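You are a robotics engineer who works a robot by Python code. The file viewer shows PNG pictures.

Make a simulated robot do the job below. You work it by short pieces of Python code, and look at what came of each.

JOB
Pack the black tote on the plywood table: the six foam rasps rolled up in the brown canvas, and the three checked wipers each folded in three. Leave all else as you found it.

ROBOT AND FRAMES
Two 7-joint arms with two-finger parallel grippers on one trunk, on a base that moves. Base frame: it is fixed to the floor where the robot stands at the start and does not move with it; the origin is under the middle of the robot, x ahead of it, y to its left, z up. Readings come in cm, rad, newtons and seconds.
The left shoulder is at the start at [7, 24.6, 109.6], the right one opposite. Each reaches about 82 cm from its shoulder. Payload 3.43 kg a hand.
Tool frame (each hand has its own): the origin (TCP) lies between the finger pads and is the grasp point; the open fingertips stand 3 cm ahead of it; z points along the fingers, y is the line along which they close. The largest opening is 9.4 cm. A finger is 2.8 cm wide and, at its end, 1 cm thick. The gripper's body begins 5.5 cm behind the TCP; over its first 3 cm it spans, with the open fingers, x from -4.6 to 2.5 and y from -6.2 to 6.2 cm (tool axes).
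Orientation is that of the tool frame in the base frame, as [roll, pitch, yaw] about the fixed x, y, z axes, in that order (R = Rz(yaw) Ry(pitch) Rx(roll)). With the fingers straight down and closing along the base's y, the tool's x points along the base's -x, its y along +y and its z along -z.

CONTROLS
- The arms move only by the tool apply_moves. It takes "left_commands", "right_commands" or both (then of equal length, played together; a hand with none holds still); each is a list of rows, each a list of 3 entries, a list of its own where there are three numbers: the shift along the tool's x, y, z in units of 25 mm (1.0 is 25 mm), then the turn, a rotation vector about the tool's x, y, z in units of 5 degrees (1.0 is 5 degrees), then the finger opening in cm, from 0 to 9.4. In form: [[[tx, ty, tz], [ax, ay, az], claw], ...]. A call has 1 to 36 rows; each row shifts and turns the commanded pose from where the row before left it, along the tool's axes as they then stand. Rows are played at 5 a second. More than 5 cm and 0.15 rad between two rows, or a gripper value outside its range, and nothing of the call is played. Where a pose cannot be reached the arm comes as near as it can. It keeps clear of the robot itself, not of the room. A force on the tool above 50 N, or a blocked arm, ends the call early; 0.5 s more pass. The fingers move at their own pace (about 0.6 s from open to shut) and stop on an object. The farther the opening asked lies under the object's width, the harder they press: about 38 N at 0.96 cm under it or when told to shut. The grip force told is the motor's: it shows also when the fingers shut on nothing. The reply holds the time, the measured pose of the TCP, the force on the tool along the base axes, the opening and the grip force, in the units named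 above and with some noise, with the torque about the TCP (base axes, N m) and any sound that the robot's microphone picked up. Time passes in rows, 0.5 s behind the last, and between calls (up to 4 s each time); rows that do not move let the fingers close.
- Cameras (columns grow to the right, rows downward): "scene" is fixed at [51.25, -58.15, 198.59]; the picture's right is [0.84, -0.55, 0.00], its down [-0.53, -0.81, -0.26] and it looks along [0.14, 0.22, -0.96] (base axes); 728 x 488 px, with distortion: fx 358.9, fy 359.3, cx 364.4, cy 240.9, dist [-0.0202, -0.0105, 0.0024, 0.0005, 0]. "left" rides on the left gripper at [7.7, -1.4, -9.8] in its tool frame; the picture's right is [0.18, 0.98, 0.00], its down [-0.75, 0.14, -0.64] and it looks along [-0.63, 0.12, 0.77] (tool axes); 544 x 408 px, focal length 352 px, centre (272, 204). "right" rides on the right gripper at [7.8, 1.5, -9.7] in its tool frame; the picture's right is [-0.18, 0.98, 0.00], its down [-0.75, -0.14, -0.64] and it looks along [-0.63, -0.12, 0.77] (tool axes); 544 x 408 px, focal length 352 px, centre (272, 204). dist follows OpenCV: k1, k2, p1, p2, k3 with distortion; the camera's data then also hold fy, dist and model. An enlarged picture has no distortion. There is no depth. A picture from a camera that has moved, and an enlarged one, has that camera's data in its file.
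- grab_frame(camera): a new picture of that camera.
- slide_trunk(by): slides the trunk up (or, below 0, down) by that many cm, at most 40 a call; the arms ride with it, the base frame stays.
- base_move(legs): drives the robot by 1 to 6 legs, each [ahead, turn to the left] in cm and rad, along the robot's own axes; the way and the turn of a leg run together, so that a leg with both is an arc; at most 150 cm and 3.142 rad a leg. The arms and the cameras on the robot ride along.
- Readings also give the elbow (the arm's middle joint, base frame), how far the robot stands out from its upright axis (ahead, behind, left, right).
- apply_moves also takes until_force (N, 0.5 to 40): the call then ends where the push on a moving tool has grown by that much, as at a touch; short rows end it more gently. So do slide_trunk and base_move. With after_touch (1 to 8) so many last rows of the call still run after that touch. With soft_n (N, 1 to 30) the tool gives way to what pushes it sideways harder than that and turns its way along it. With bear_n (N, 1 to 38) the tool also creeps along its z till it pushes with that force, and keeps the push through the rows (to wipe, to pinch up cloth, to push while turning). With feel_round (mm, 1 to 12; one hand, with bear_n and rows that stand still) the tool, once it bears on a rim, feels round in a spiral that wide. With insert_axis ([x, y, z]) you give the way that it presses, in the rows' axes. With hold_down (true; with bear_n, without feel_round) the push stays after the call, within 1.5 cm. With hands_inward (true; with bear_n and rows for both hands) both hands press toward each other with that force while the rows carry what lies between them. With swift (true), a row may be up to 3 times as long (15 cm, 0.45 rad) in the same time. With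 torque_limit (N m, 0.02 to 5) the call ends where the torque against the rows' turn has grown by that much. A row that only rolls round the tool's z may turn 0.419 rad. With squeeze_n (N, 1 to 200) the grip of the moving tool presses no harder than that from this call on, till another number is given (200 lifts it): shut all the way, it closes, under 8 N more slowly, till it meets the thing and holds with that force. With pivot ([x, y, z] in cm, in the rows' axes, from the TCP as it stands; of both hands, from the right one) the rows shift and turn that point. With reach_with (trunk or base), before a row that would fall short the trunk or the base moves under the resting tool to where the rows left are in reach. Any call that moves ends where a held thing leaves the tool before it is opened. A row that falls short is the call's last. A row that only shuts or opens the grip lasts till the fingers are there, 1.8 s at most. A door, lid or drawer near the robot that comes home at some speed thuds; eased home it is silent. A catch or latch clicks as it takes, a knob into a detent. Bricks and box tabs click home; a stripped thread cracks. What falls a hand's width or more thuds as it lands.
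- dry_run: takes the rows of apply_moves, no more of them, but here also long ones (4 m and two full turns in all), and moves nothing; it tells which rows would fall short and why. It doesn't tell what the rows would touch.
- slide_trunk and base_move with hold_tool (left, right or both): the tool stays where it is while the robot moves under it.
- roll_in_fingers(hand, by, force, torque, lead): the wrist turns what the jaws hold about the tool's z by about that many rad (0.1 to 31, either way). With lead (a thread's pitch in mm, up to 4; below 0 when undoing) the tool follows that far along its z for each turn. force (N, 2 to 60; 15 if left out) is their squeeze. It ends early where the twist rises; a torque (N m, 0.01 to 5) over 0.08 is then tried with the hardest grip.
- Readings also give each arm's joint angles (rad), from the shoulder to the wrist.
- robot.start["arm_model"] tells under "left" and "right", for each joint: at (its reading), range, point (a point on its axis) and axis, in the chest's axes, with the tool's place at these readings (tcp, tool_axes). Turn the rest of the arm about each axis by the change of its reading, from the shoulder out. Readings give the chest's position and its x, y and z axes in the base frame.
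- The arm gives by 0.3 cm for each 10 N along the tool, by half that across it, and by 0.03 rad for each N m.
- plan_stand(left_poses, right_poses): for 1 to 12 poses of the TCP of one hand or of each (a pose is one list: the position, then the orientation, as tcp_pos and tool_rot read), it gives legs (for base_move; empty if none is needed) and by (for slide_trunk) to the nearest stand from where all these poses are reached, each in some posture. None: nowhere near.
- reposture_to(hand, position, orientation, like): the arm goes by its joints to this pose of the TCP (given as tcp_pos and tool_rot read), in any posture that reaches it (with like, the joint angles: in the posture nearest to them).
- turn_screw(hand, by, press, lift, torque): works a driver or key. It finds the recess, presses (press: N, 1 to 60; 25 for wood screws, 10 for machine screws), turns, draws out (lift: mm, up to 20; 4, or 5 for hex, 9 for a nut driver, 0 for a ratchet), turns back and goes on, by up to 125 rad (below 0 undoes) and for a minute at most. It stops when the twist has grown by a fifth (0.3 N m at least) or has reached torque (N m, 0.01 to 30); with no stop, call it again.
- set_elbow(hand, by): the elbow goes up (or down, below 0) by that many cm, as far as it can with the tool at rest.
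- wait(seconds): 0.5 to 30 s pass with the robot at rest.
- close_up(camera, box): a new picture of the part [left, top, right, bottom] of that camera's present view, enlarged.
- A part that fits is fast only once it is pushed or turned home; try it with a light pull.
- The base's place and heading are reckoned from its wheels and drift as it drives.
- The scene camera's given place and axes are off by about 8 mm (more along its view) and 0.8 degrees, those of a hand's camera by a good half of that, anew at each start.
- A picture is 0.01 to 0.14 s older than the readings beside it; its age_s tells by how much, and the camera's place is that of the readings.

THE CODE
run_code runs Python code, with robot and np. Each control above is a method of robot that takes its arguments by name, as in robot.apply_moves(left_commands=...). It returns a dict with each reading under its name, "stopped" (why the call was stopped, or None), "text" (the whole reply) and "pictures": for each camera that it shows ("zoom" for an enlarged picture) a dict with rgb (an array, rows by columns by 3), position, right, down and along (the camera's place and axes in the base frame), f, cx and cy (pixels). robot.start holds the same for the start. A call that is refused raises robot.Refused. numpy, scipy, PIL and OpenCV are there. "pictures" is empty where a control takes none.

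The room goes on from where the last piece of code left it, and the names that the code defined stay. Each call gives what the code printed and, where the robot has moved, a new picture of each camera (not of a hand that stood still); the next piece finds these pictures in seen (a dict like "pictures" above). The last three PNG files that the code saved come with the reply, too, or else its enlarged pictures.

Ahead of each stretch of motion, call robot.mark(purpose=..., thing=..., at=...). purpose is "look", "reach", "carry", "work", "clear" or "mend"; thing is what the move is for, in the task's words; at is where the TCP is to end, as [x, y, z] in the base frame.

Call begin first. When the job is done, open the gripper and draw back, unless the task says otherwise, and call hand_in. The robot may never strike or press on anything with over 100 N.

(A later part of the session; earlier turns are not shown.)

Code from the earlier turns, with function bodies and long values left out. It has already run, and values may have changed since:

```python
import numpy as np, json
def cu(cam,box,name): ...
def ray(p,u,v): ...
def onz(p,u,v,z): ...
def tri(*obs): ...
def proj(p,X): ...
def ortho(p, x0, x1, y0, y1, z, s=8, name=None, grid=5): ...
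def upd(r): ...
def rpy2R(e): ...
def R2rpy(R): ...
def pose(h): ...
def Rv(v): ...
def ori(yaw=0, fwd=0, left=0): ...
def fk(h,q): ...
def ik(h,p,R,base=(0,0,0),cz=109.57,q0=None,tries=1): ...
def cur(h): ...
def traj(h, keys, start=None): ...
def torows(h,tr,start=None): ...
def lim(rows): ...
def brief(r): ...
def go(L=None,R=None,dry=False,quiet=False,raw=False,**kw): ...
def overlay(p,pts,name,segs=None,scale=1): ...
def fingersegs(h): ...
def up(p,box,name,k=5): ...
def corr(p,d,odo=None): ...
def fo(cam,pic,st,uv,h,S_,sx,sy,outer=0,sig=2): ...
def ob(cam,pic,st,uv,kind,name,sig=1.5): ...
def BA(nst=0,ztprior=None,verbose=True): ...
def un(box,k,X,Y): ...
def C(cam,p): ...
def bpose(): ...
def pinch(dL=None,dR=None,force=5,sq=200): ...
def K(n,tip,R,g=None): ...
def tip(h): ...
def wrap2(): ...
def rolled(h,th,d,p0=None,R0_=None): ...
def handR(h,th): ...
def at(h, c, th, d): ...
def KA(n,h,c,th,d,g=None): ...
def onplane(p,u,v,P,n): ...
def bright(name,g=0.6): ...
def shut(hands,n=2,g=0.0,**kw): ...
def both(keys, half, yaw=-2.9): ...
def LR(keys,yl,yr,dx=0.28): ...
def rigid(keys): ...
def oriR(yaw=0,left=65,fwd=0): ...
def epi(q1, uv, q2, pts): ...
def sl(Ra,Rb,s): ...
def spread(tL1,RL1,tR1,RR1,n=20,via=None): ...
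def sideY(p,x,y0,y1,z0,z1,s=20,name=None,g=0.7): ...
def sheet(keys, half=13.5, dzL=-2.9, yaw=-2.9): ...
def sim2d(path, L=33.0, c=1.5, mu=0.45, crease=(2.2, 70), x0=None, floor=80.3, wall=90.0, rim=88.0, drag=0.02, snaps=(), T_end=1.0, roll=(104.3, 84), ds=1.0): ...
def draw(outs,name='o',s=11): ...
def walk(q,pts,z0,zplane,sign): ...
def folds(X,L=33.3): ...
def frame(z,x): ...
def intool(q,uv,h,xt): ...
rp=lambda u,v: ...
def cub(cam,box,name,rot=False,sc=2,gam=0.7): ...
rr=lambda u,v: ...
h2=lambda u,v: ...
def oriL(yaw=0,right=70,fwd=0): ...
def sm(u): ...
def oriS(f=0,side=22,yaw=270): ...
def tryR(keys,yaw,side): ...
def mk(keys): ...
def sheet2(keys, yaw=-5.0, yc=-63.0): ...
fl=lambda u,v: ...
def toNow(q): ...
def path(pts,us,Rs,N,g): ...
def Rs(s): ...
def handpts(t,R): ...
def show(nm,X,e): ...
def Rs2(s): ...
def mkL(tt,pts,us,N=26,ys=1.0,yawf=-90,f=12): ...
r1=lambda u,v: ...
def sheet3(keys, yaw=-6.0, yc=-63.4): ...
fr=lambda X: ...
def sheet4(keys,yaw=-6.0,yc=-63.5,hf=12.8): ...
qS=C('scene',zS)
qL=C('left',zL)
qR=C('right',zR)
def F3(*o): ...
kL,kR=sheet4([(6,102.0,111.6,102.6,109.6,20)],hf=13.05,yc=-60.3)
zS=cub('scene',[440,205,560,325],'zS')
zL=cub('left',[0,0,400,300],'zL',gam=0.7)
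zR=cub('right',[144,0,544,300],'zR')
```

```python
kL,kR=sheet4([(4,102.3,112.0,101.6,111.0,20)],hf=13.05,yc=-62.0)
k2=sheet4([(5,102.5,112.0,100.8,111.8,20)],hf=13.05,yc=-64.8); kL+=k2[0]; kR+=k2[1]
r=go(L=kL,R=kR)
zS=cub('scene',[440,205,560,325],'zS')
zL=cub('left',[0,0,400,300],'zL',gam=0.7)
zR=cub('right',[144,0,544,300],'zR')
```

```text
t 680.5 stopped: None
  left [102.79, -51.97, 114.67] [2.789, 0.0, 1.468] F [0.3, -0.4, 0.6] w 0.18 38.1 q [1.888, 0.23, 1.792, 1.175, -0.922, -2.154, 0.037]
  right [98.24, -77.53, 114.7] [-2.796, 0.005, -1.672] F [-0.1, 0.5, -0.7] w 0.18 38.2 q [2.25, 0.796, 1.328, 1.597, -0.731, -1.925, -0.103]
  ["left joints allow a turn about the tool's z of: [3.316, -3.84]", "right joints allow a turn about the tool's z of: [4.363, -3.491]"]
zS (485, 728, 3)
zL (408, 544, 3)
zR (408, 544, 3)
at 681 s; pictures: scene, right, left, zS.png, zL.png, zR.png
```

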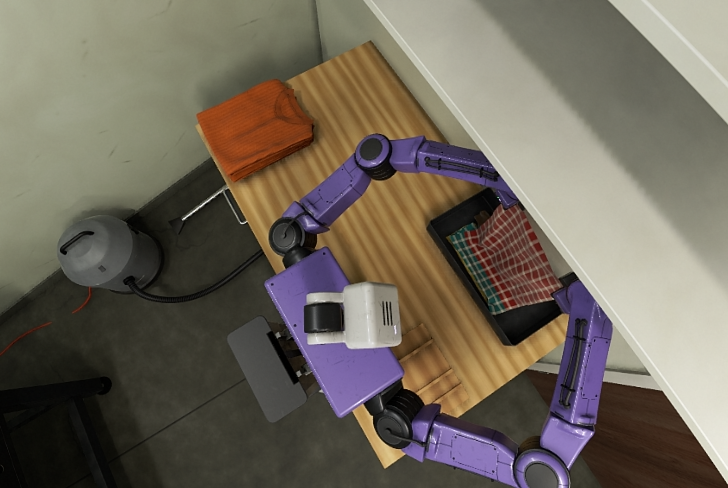

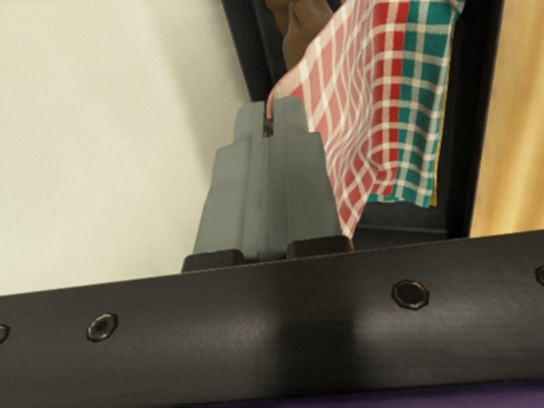

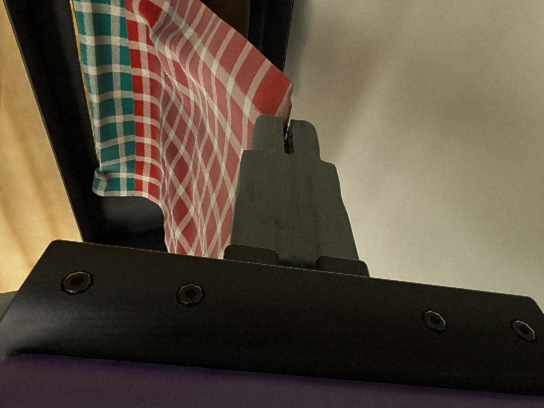

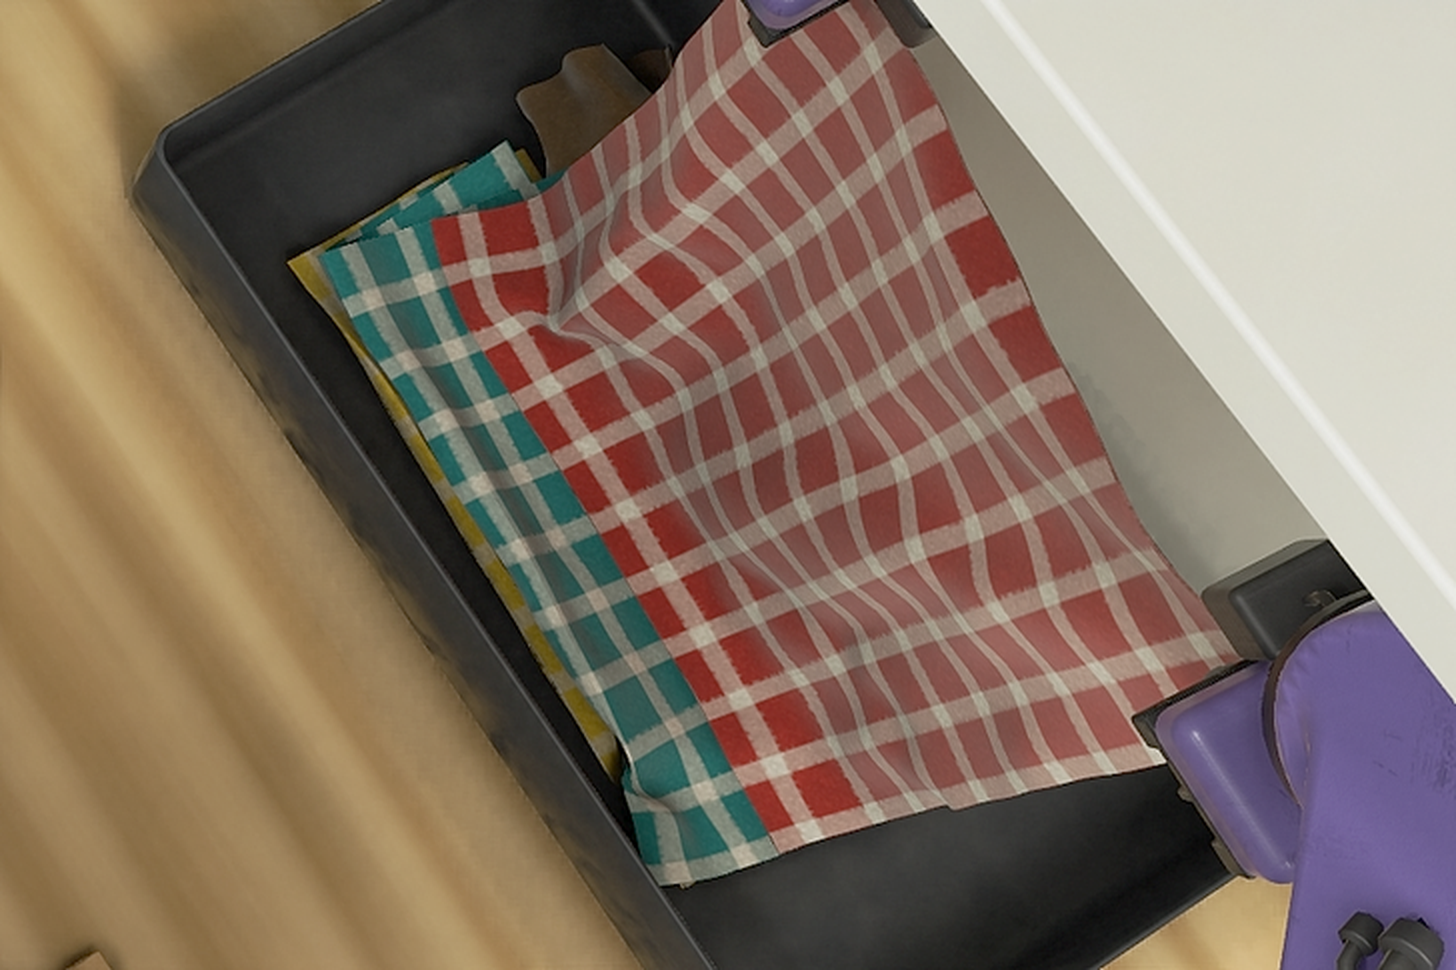

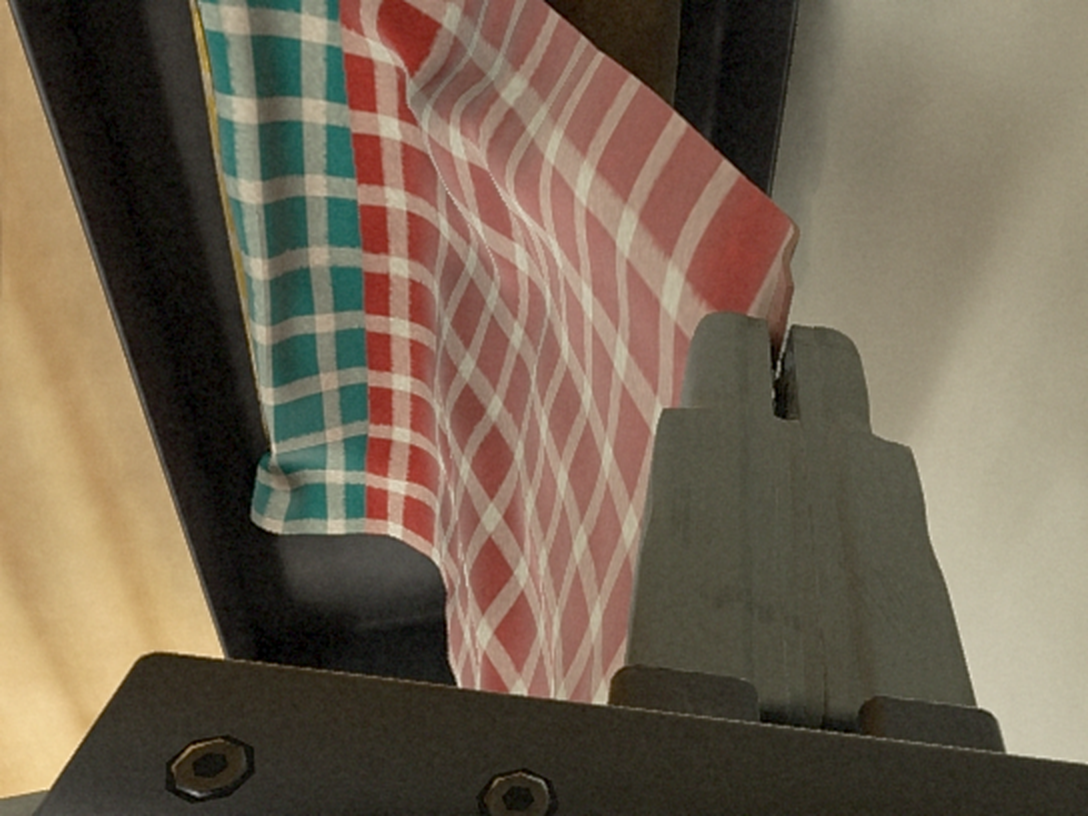

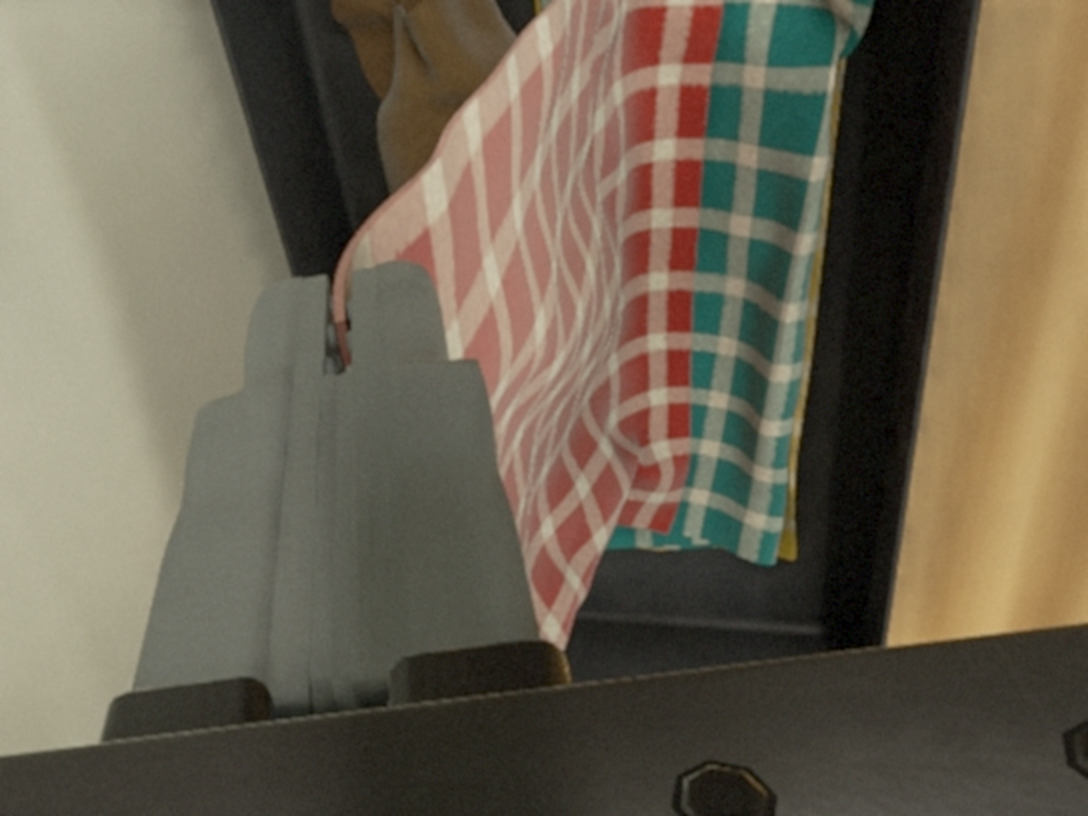

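```python
qS=C('scene',zS); qL=C('left',zL); qR=C('right',zR)
print([fr(onz(qS,*h2(*uv),82.2)).tolist() for uv in [(432,220),(455,300),(520,408),(590,518),(665,645),(735,770),(778,850)]])
base=[(0,96.6,115.0,22),(2,96.9,114.3,22),(5,100.4,112.9,22),(3,101.7,111.6,21),(3,101.7,111.6,21)]
outs=[]
for xb,zb in((95.5,111.4),(93.5,111.2),(95,110)):
  for mu in(0.35,0.6):
    P=mk(base+[(7,xb,zb,20),(3,xb,zb,20)]); o=sim2d(P,L=31.6,c=1.7,crease=None,floor=81.9,mu=mu,roll=(104.6,83.8),snaps=[P[4][0],P[5][0]],T_end=0.3); outs.append(o); print(xb,zb,mu,[X[-1].round(1).tolist() for X in o])
draw(outs,'o',s=9)
```

```text
[[99.0, 13.6, 82.2], [98.0, 10.3, 82.2], [97.9, 5.2, 82.2], [98.0, 0.0, 82.2], [97.9, -5.7, 82.2], [97.6, -11.2, 82.2], [97.4, -14.6, 82.2]]
95.5 111.4 0.35 [[97.5, 82.0], [97.2, 82.0], [96.8, 82.0]]
95.5 111.4 0.6 [[97.4, 82.0], [97.2, 82.0], [96.7, 82.0]]
93.5 111.2 0.35 [[97.5, 82.0], [97.1, 82.0], [96.6, 82.0]]
93.5 111.2 0.6 [[97.4, 82.0], [97.1, 82.0], [96.6, 82.0]]
95 110 0.35 [[97.5, 82.0], [97.2, 82.0], [96.8, 82.0]]
95 110 0.6 [[97.4, 82.0], [97.2, 82.0], [96.9, 82.0]]
at 681 s; pictures: o.png
```

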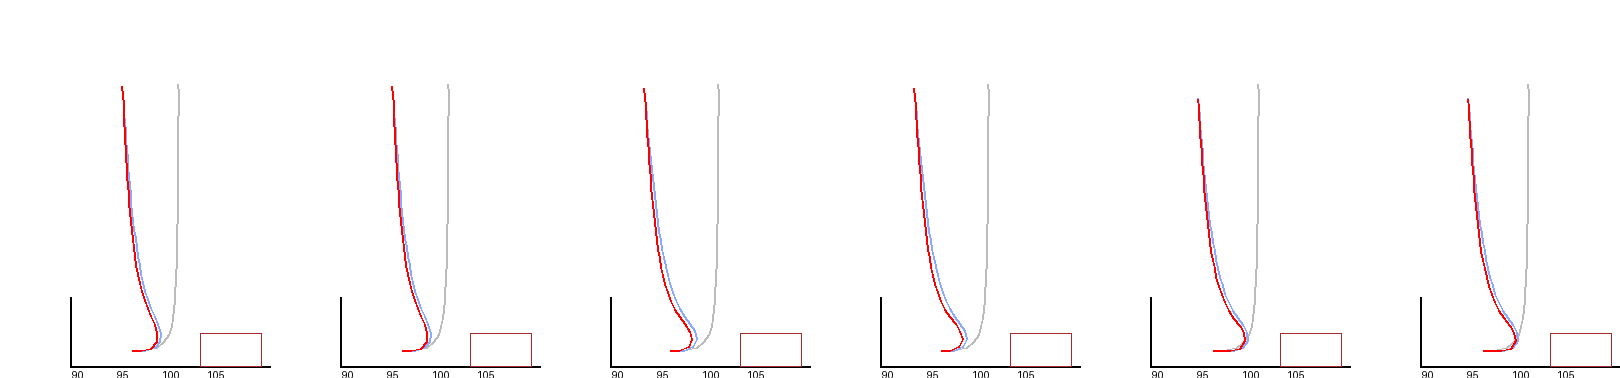

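```python
kL,kR=sheet4([(4,105.7,107.6,105.2,107.6,19),(2,105.9,105.3,105.5,105.3,18),(2,103.9,102.9,103.5,102.9,16),(2,101.1,100.9,100.7,100.9,13),(2,98.9,98.7,98.5,98.7,11)],hf=13.05,yc=-64.4)
robot.mark(purpose='work',thing='red checked wiper, fold in three in the tote',at=[107,-51.5,88.5])
r=go(L=kL,R=kR)
zS=cub('scene',[440,205,560,325],'zS')
zL=cub('left',[100,0,500,300],'zL',gam=0.7)
zR=cub('right',[44,0,444,300],'zR')
```

```text
t 683.6 stopped: None
  left [99.64, -51.47, 101.42] [2.946, 0.0, 1.468] F [0.1, -0.4, 0.8] w 0.18 38.2 q [1.688, 0.349, 1.707, 1.428, -0.972, -2.033, 0.105]
  right [96.29, -77.27, 101.79] [-2.948, 0.0, -1.674] F [0.5, 0.5, -0.4] w 0.18 38.3 q [2.061, 0.878, 1.267, 1.768, -0.857, -1.78, -0.086]
  ["left joints allow a turn about the tool's z of: [3.491, -3.84]", "right joints allow a turn about the tool's z of: [4.363, -3.491]"]
zS (485, 728, 3)
zL (408, 544, 3)
zR (408, 544, 3)
at 684 s; pictures: scene, right, left, zS.png, zL.png, zR.png
```

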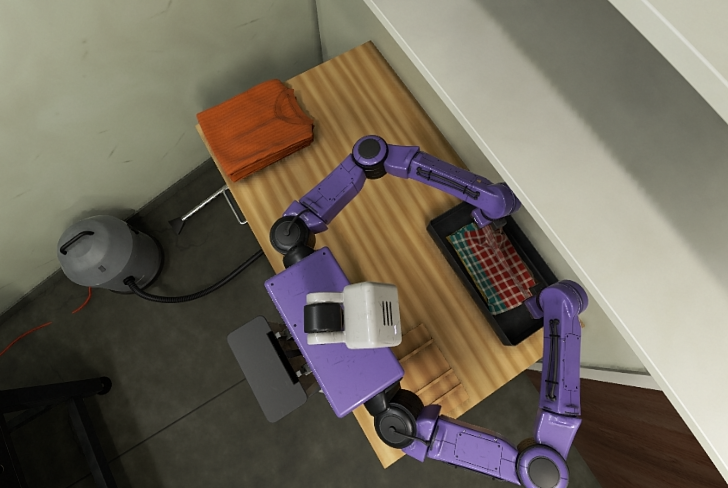

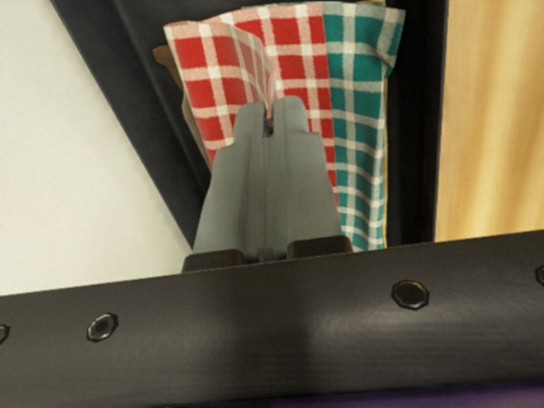

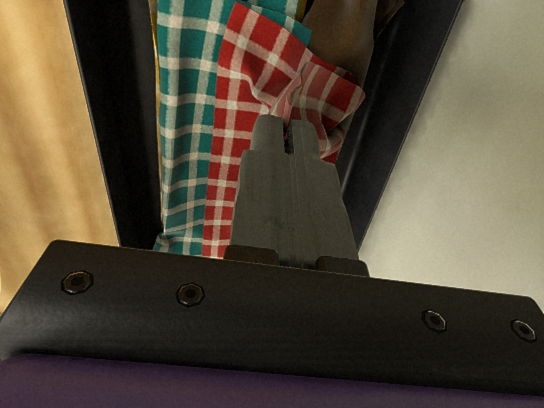

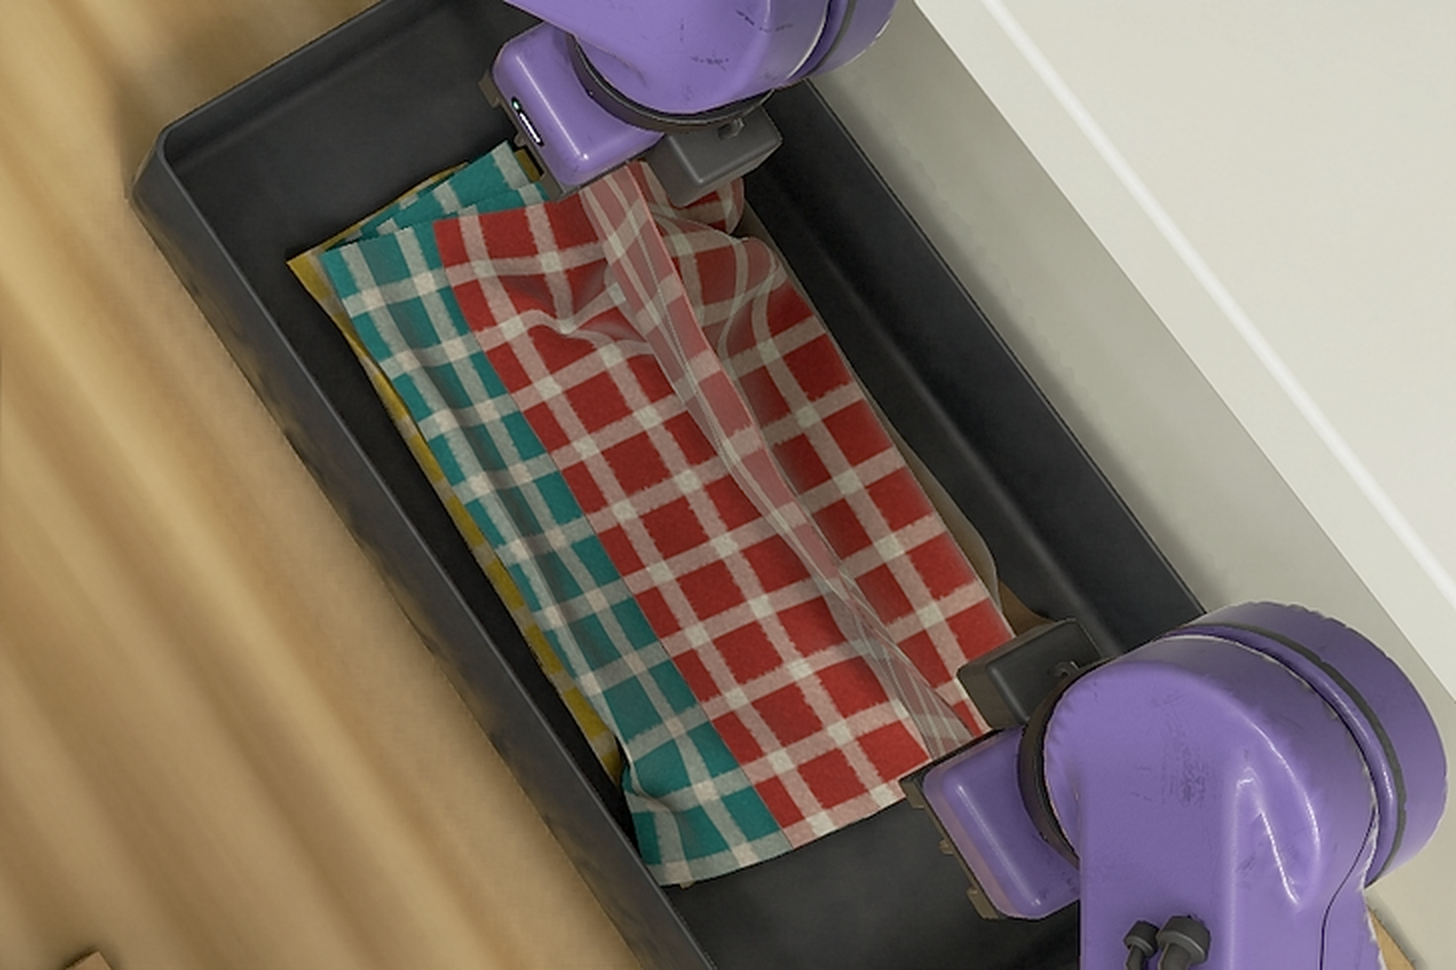

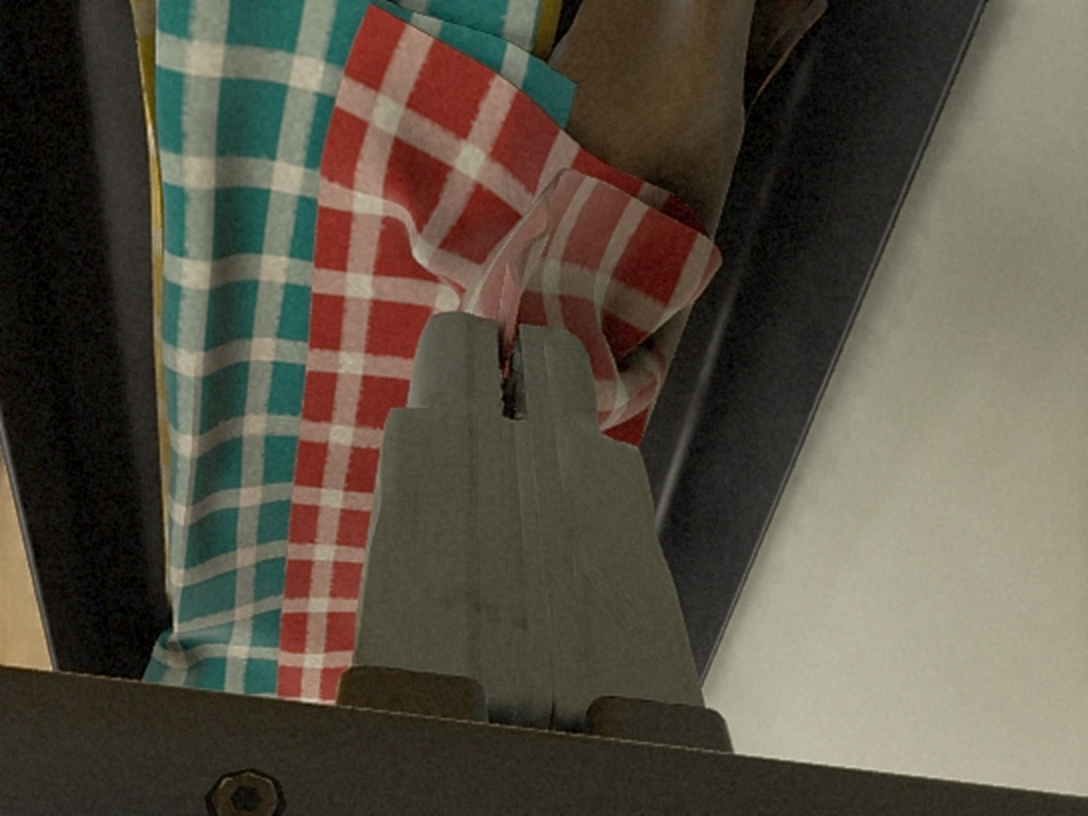

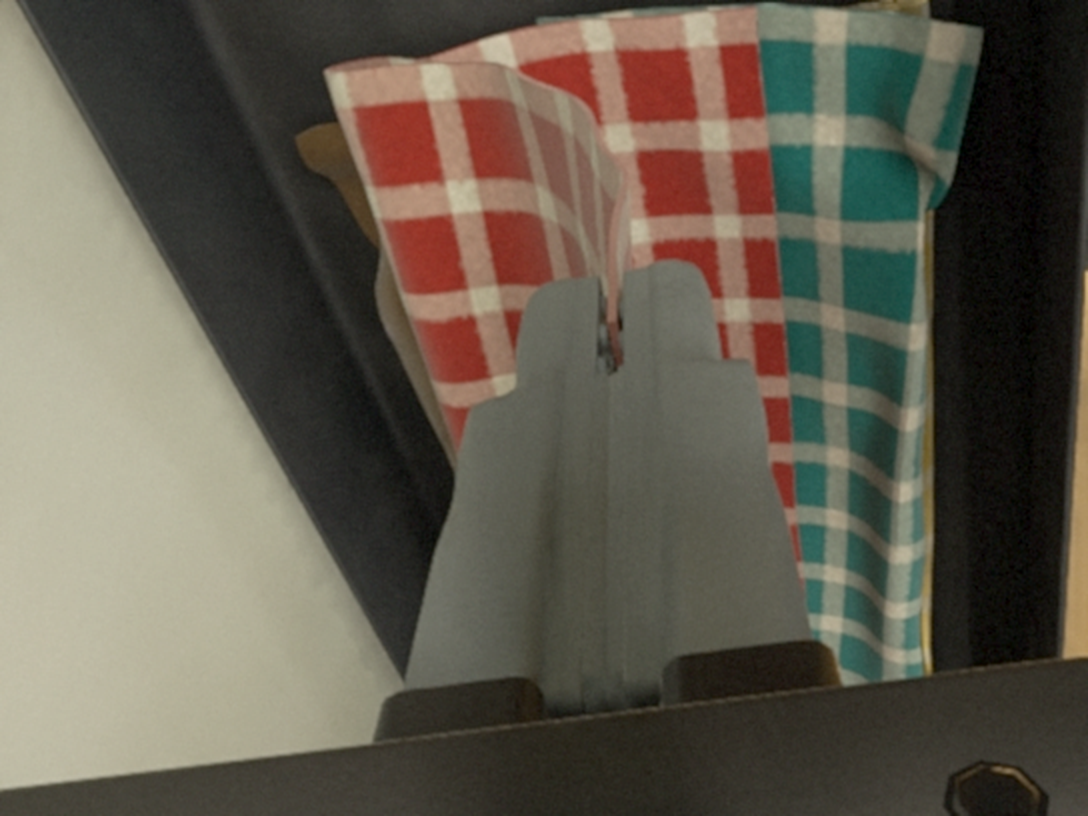

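```python
print(fr(tip('left')) if True else None, fr(tip('right')))
```

```text
[99.  11.8 98.5] [ 98.3 -13.9  98.8]
at 684 s; pictures: none, as the robot has not moved
```

```python
zS=cub('scene',[440,205,560,325],'zS'); zL=cub('left',[100,0,500,300],'zL'); zR=cub('right',[44,0,444,300],'zR')
print(tip('left'),tip('right'))
for n,p in (('S',C('scene',zS)),('L',C('left',zL)),('R',C('right',zR))): print(n,np.round(p['position'],1),np.round(p['along'],2),p['f'])
```

```text
zS (485, 728, 3)
zL (408, 544, 3)
zR (408, 544, 3)
[100.22 -51.53  98.48] [ 96.86 -77.33  98.85]
S [ 51.5 -59.  197.9] [ 0.16  0.21 -0.96] 1443.4
L [ 96.8 -43.6 110.7] [ 0.2  -0.66 -0.73] 478.1
R [ 92.8 -83.5 110.6] [ 0.33  0.6  -0.73] 478.1
at 684 s; pictures: zS.png, zL.png, zR.png
```

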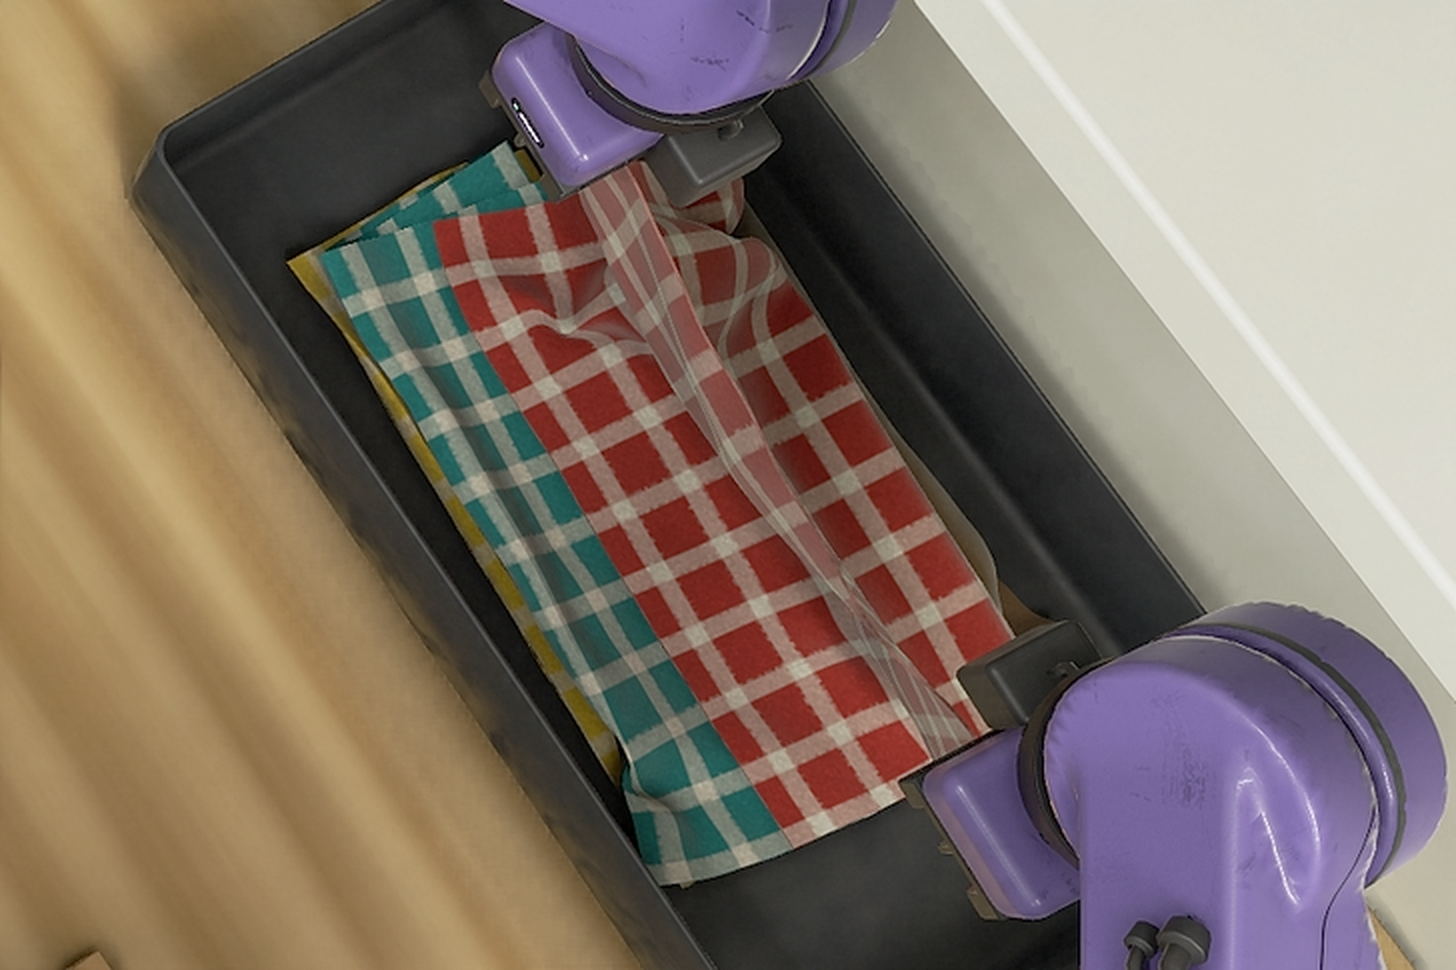

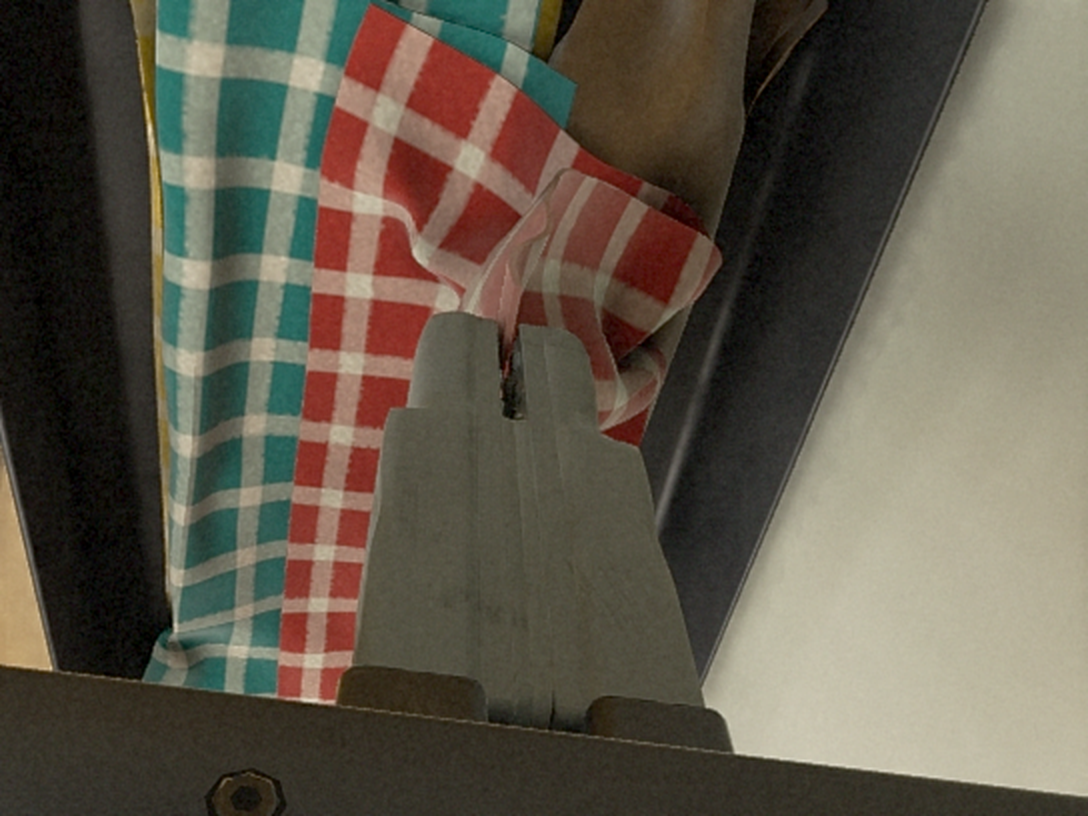

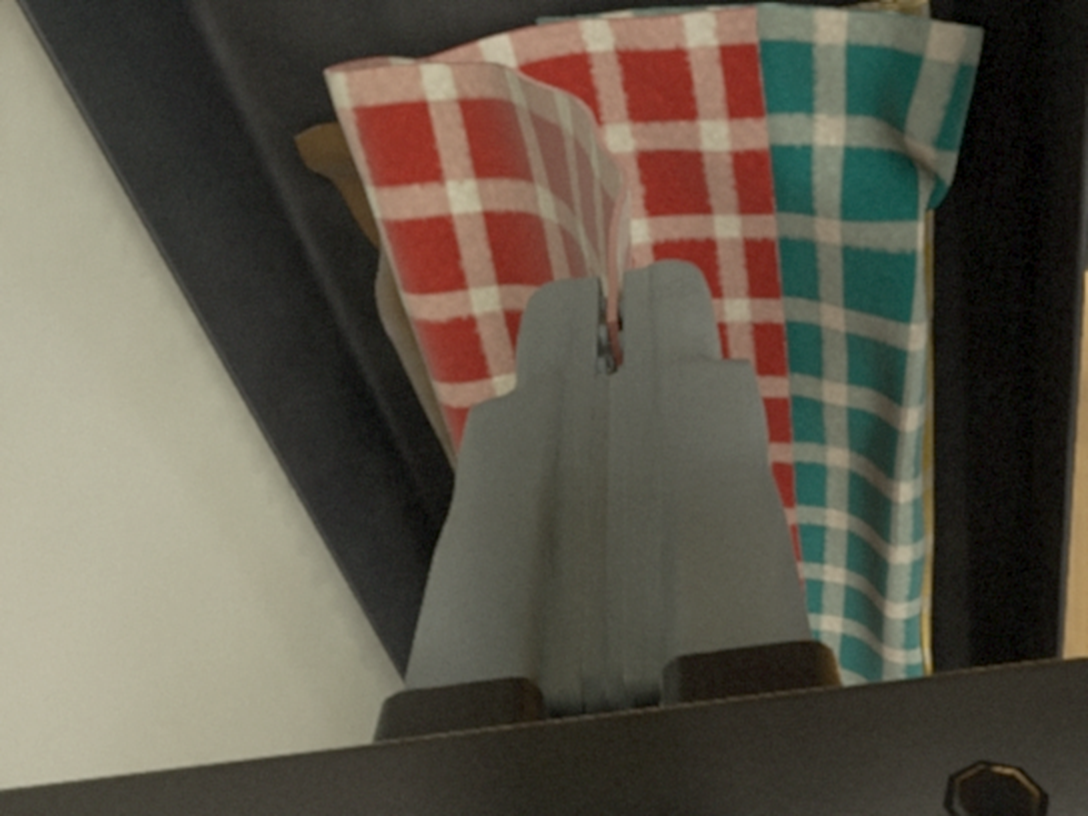

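```python
S,L_,R_=C('scene',zS),C('left',zL),C('right',zR)
print('free corner R',F3((S,*h2(790,847)),(R_,*h2(760,8))))
print('s1 row2',F3((S,*h2(779,762)),(R_,*h2(713,133))))
print('s2 row2',F3((S,*h2(840,732)),(R_,*h2(612,137))))
print('s1 row3',F3((S,*h2(734,698)),(R_,*h2(724,226))))
print('s16 a',F3((S,*h2(930,612)),(R_,*h2(490,293))),F3((S,*h2(930,612)),(R_,*h2(464,195))),F3((S,*h2(890,548)),(R_,*h2(490,293))))
print('fold a',F3((S,*h2(985,590)),(R_,*h2(408,305))),F3((S,*h2(985,590)),(R_,*h2(378,203))))
print('free corner L',F3((S,*h2(435,223)),(L_,*h2(372,5))))
print('L s2',F3((S,*h2(547,262)),(L_,*h2(472,160))))
```

```text
free corner R ([97.8, -14.7, 82.5], [0.01, 0.01])
s1 row2 ([99.4, -11.9, 82.2], [0.04, 0.04])
s2 row2 ([102.4, -12.4, 81.9], [0.06, 0.06])
s1 row3 ([99.5, -9.0, 81.7], [0.07, 0.07])
s16 a ([106.1, -10.1, 86.2], [0.23, 0.23]) ([109.2, -11.0, 79.5], [0.42, 0.42]) ([108.7, -7.9, 80.7], [0.37, 0.37])
fold a ([108.3, -10.5, 86.8], [0.13, 0.13]) ([112.0, -11.5, 79.6], [0.1, 0.1])
free corner L ([99.0, 13.6, 81.8], [0.21, 0.21])
L s2 ([102.6, 9.6, 81.4], [0.09, 0.09])
at 684 s; pictures: none, as the robot has not moved
```

```python
robot.mark(purpose='work',thing='red checked wiper',at=[95.6,-64.4,101])
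kL,kR=sheet4([(6,96.0,98.3,95.5,98.4,15)],hf=13.05,yc=-64.4)
go(L=kL,R=kR,dry=True)
r=go(L=kL,R=kR)
zS=cub('scene',[440,205,560,325],'zS'); zL=cub('left',[100,0,500,300],'zL'); zR=cub('right',[44,0,444,300],'zR')
```

```text
{'left_commands': array([0.67, 0.01]), 'right_commands': array([0.69, 0.01])} 6 every row is in reach
t 685.8 stopped: None
  left [96.57, -51.5, 101.01] [2.882, 0.0, 1.468] F [0.3, -0.2, 0.9] w 0.18 37.8 q [1.681, 0.424, 1.705, 1.632, -1.035, -1.998, 0.208]
  right [93.16, -77.2, 101.45] [-2.882, 0.003, -1.672] F [0.4, 0.1, -0.9] w 0.18 38.0 q [2.101, 0.981, 1.253, 1.958, -0.942, -1.737, -0.014]
  ["left joints allow a turn about the tool's z of: [3.665, -3.84]", "right joints allow a turn about the tool's z of: [4.538, -3.142]"]
zS (485, 728, 3)
zL (408, 544, 3)
zR (408, 544, 3)
at 686 s; pictures: scene, right, left, zS.png, zL.png, zR.png
```

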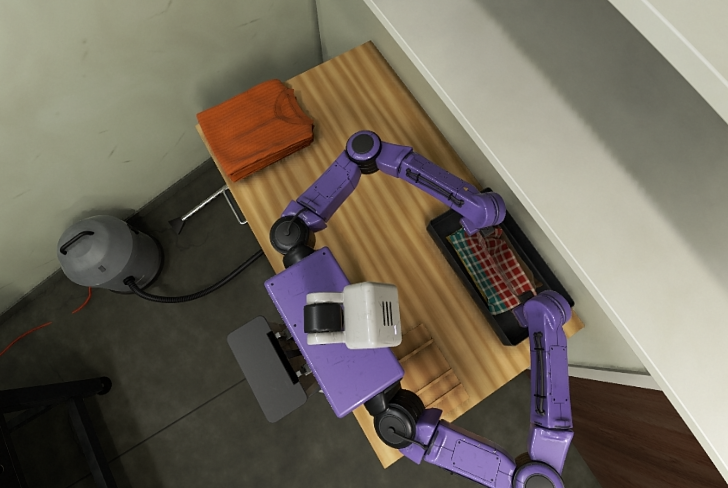

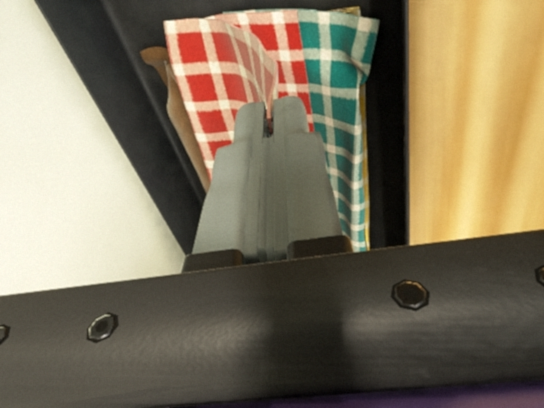

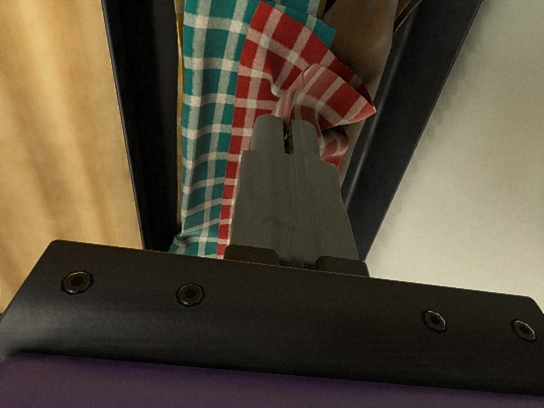

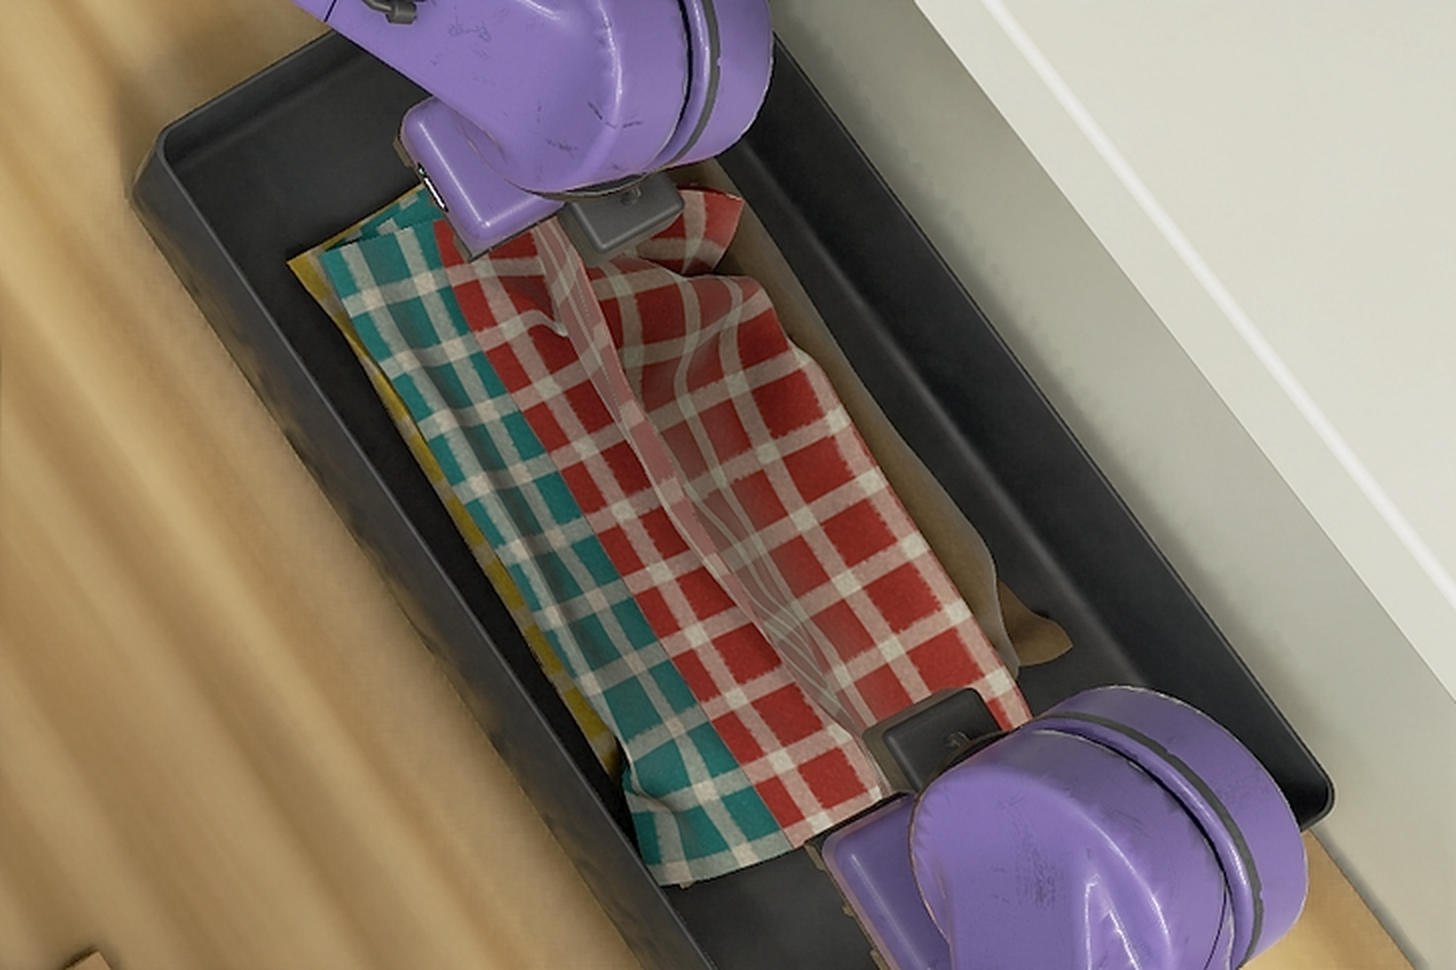

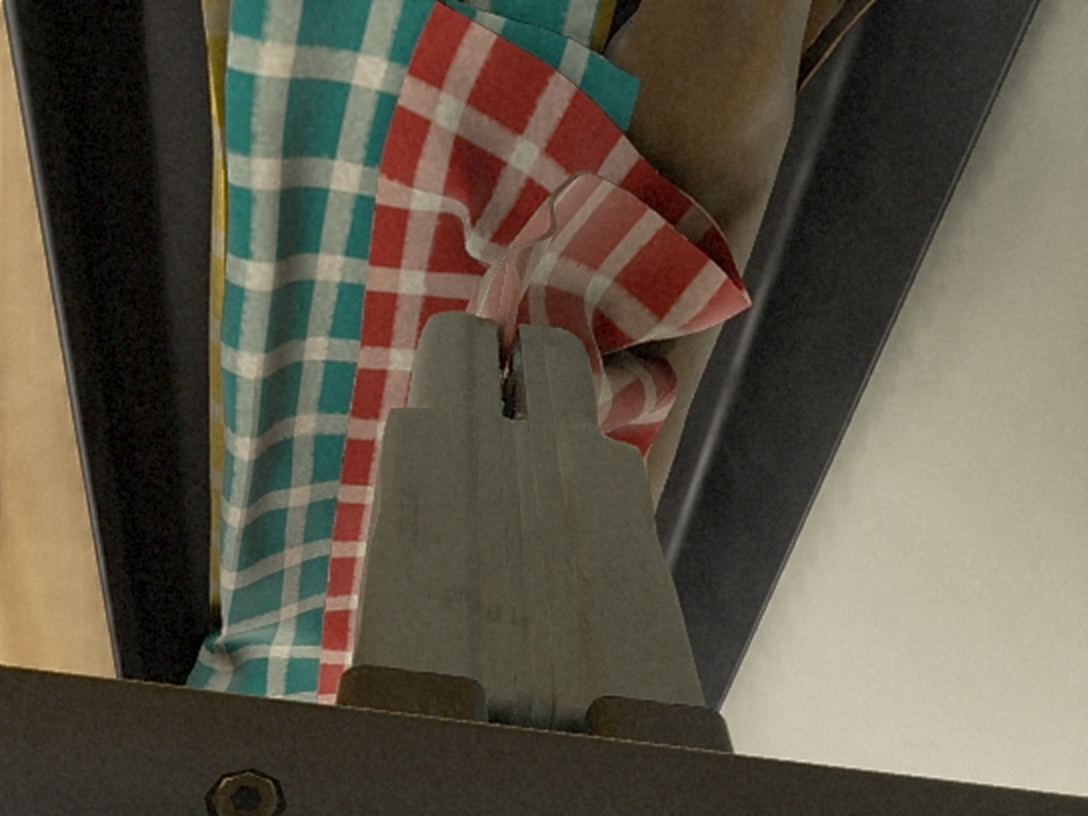

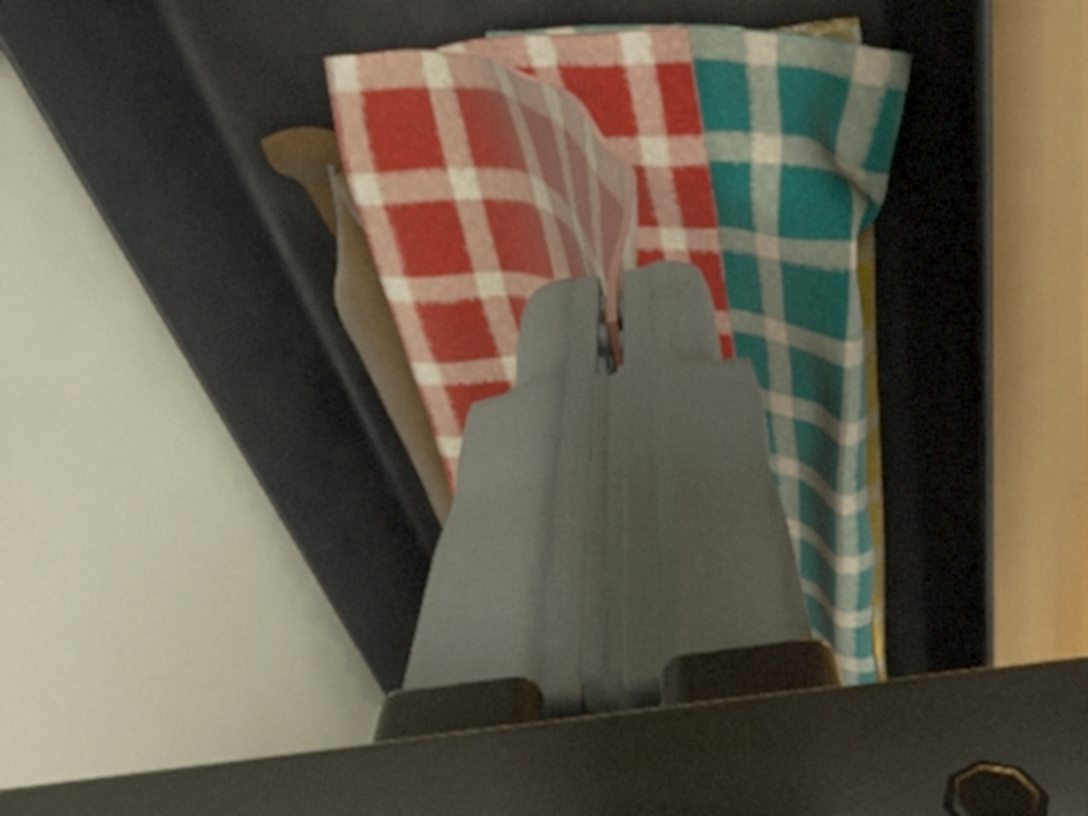

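```python
S,L_,R_=C('scene',zS),C('left',zL),C('right',zR)
print('s13 row2',F3((S,*h2(1000,680)),(R_,*h2(367,187))))
print('s13 row3',F3((S,*h2(955,612)),(R_,*h2(398,290))))
print('s13 row4',F3((S,*h2(912,548)),(R_,*h2(428,373))))
print('s16 row3',F3((S,*h2(890,648)),(R_,*h2(490,284))))
print('L fold corner',F3((S,*h2(742,198)),(L_,*h2(750,303))))
print('L pucker',F3((S,*h2(745,290)),(L_,*h2(665,385))))
for u,v in((955,612),(912,548),(872,485),(828,418),(795,357),(752,290)): print(fr(onz(S,*h2(u,v),85.5)))
for u,v in((890,648),(845,580),(803,520),(765,452),(733,384),(722,300)): print(fr(onz(S,*h2(u,v),85.5)))
```

```text
s13 row2 ([107.2, -13.6, 85.8], [0.25, 0.25])
s13 row3 ([107.1, -10.6, 86.0], [0.17, 0.17])
s13 row4 ([107.0, -7.7, 86.0], [0.14, 0.14])
s16 row3 ([104.0, -10.3, 86.1], [0.16, 0.16])
L fold corner ([108.8, 7.0, 86.5], [0.16, 0.16])
L pucker ([107.1, 4.0, 86.0], [0.05, 0.05])
[107.5 -10.7  85.5]
[107.5  -7.9  85.5]
[107.5  -5.   85.5]
[107.5  -2.   85.5]
[107.7   0.7  85.5]
[107.7   3.8  85.5]
[104.4 -10.4  85.5]
[104.4  -7.4  85.5]
[104.2  -4.6  85.5]
[104.4  -1.6  85.5]
[104.8   1.2  85.5]
[106.4   4.2  85.5]
at 686 s; pictures: none, as the robot has not moved
```

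```python
robot.mark(purpose='work',thing='red checked wiper',at=[102,-64.4,91.7])
kL,kR=sheet4([(6,97.4,93.8,96.7,93.9,9),(2,97.9,92.3,97.2,92.4,8),(6,102.0,88.8,101.4,88.9,4)],hf=13.05,yc=-64.2)
go(L=kL,R=kR,dry=True)
r=go(L=kL,R=kR)
zS=cub('scene',[440,205,560,325],'zS'); zL=cub('left',[100,0,500,300],'zL'); zR=cub('right',[44,0,444,300],'zR')
```

```text
{'left_commands': array([1.15, 0.02]), 'right_commands': array([1.17, 0.02])} 14 every row is in reach
t 689.5 stopped: None
  left [103.15, -51.35, 91.58] [3.068, -0.003, 1.466] F [-0.5, -0.4, 0.9] w 0.18 37.9 q [1.522, 0.241, 1.67, 1.166, -1.079, -1.932, -0.108]
  right [99.58, -77.06, 92.04] [-3.067, 0.004, -1.672] F [0.0, 0.6, -0.5] w 0.18 38.0 q [1.843, 0.763, 1.239, 1.566, -0.93, -1.653, -0.229]
  ["left joints allow a turn about the tool's z of: [2.967, -3.84]", "right joints allow a turn about the tool's z of: [4.363, -2.967]"]
zS (485, 728, 3)
zL (408, 544, 3)
zR (408, 544, 3)
at 690 s; pictures: scene, right, left, zS.png, zL.png, zR.png
```

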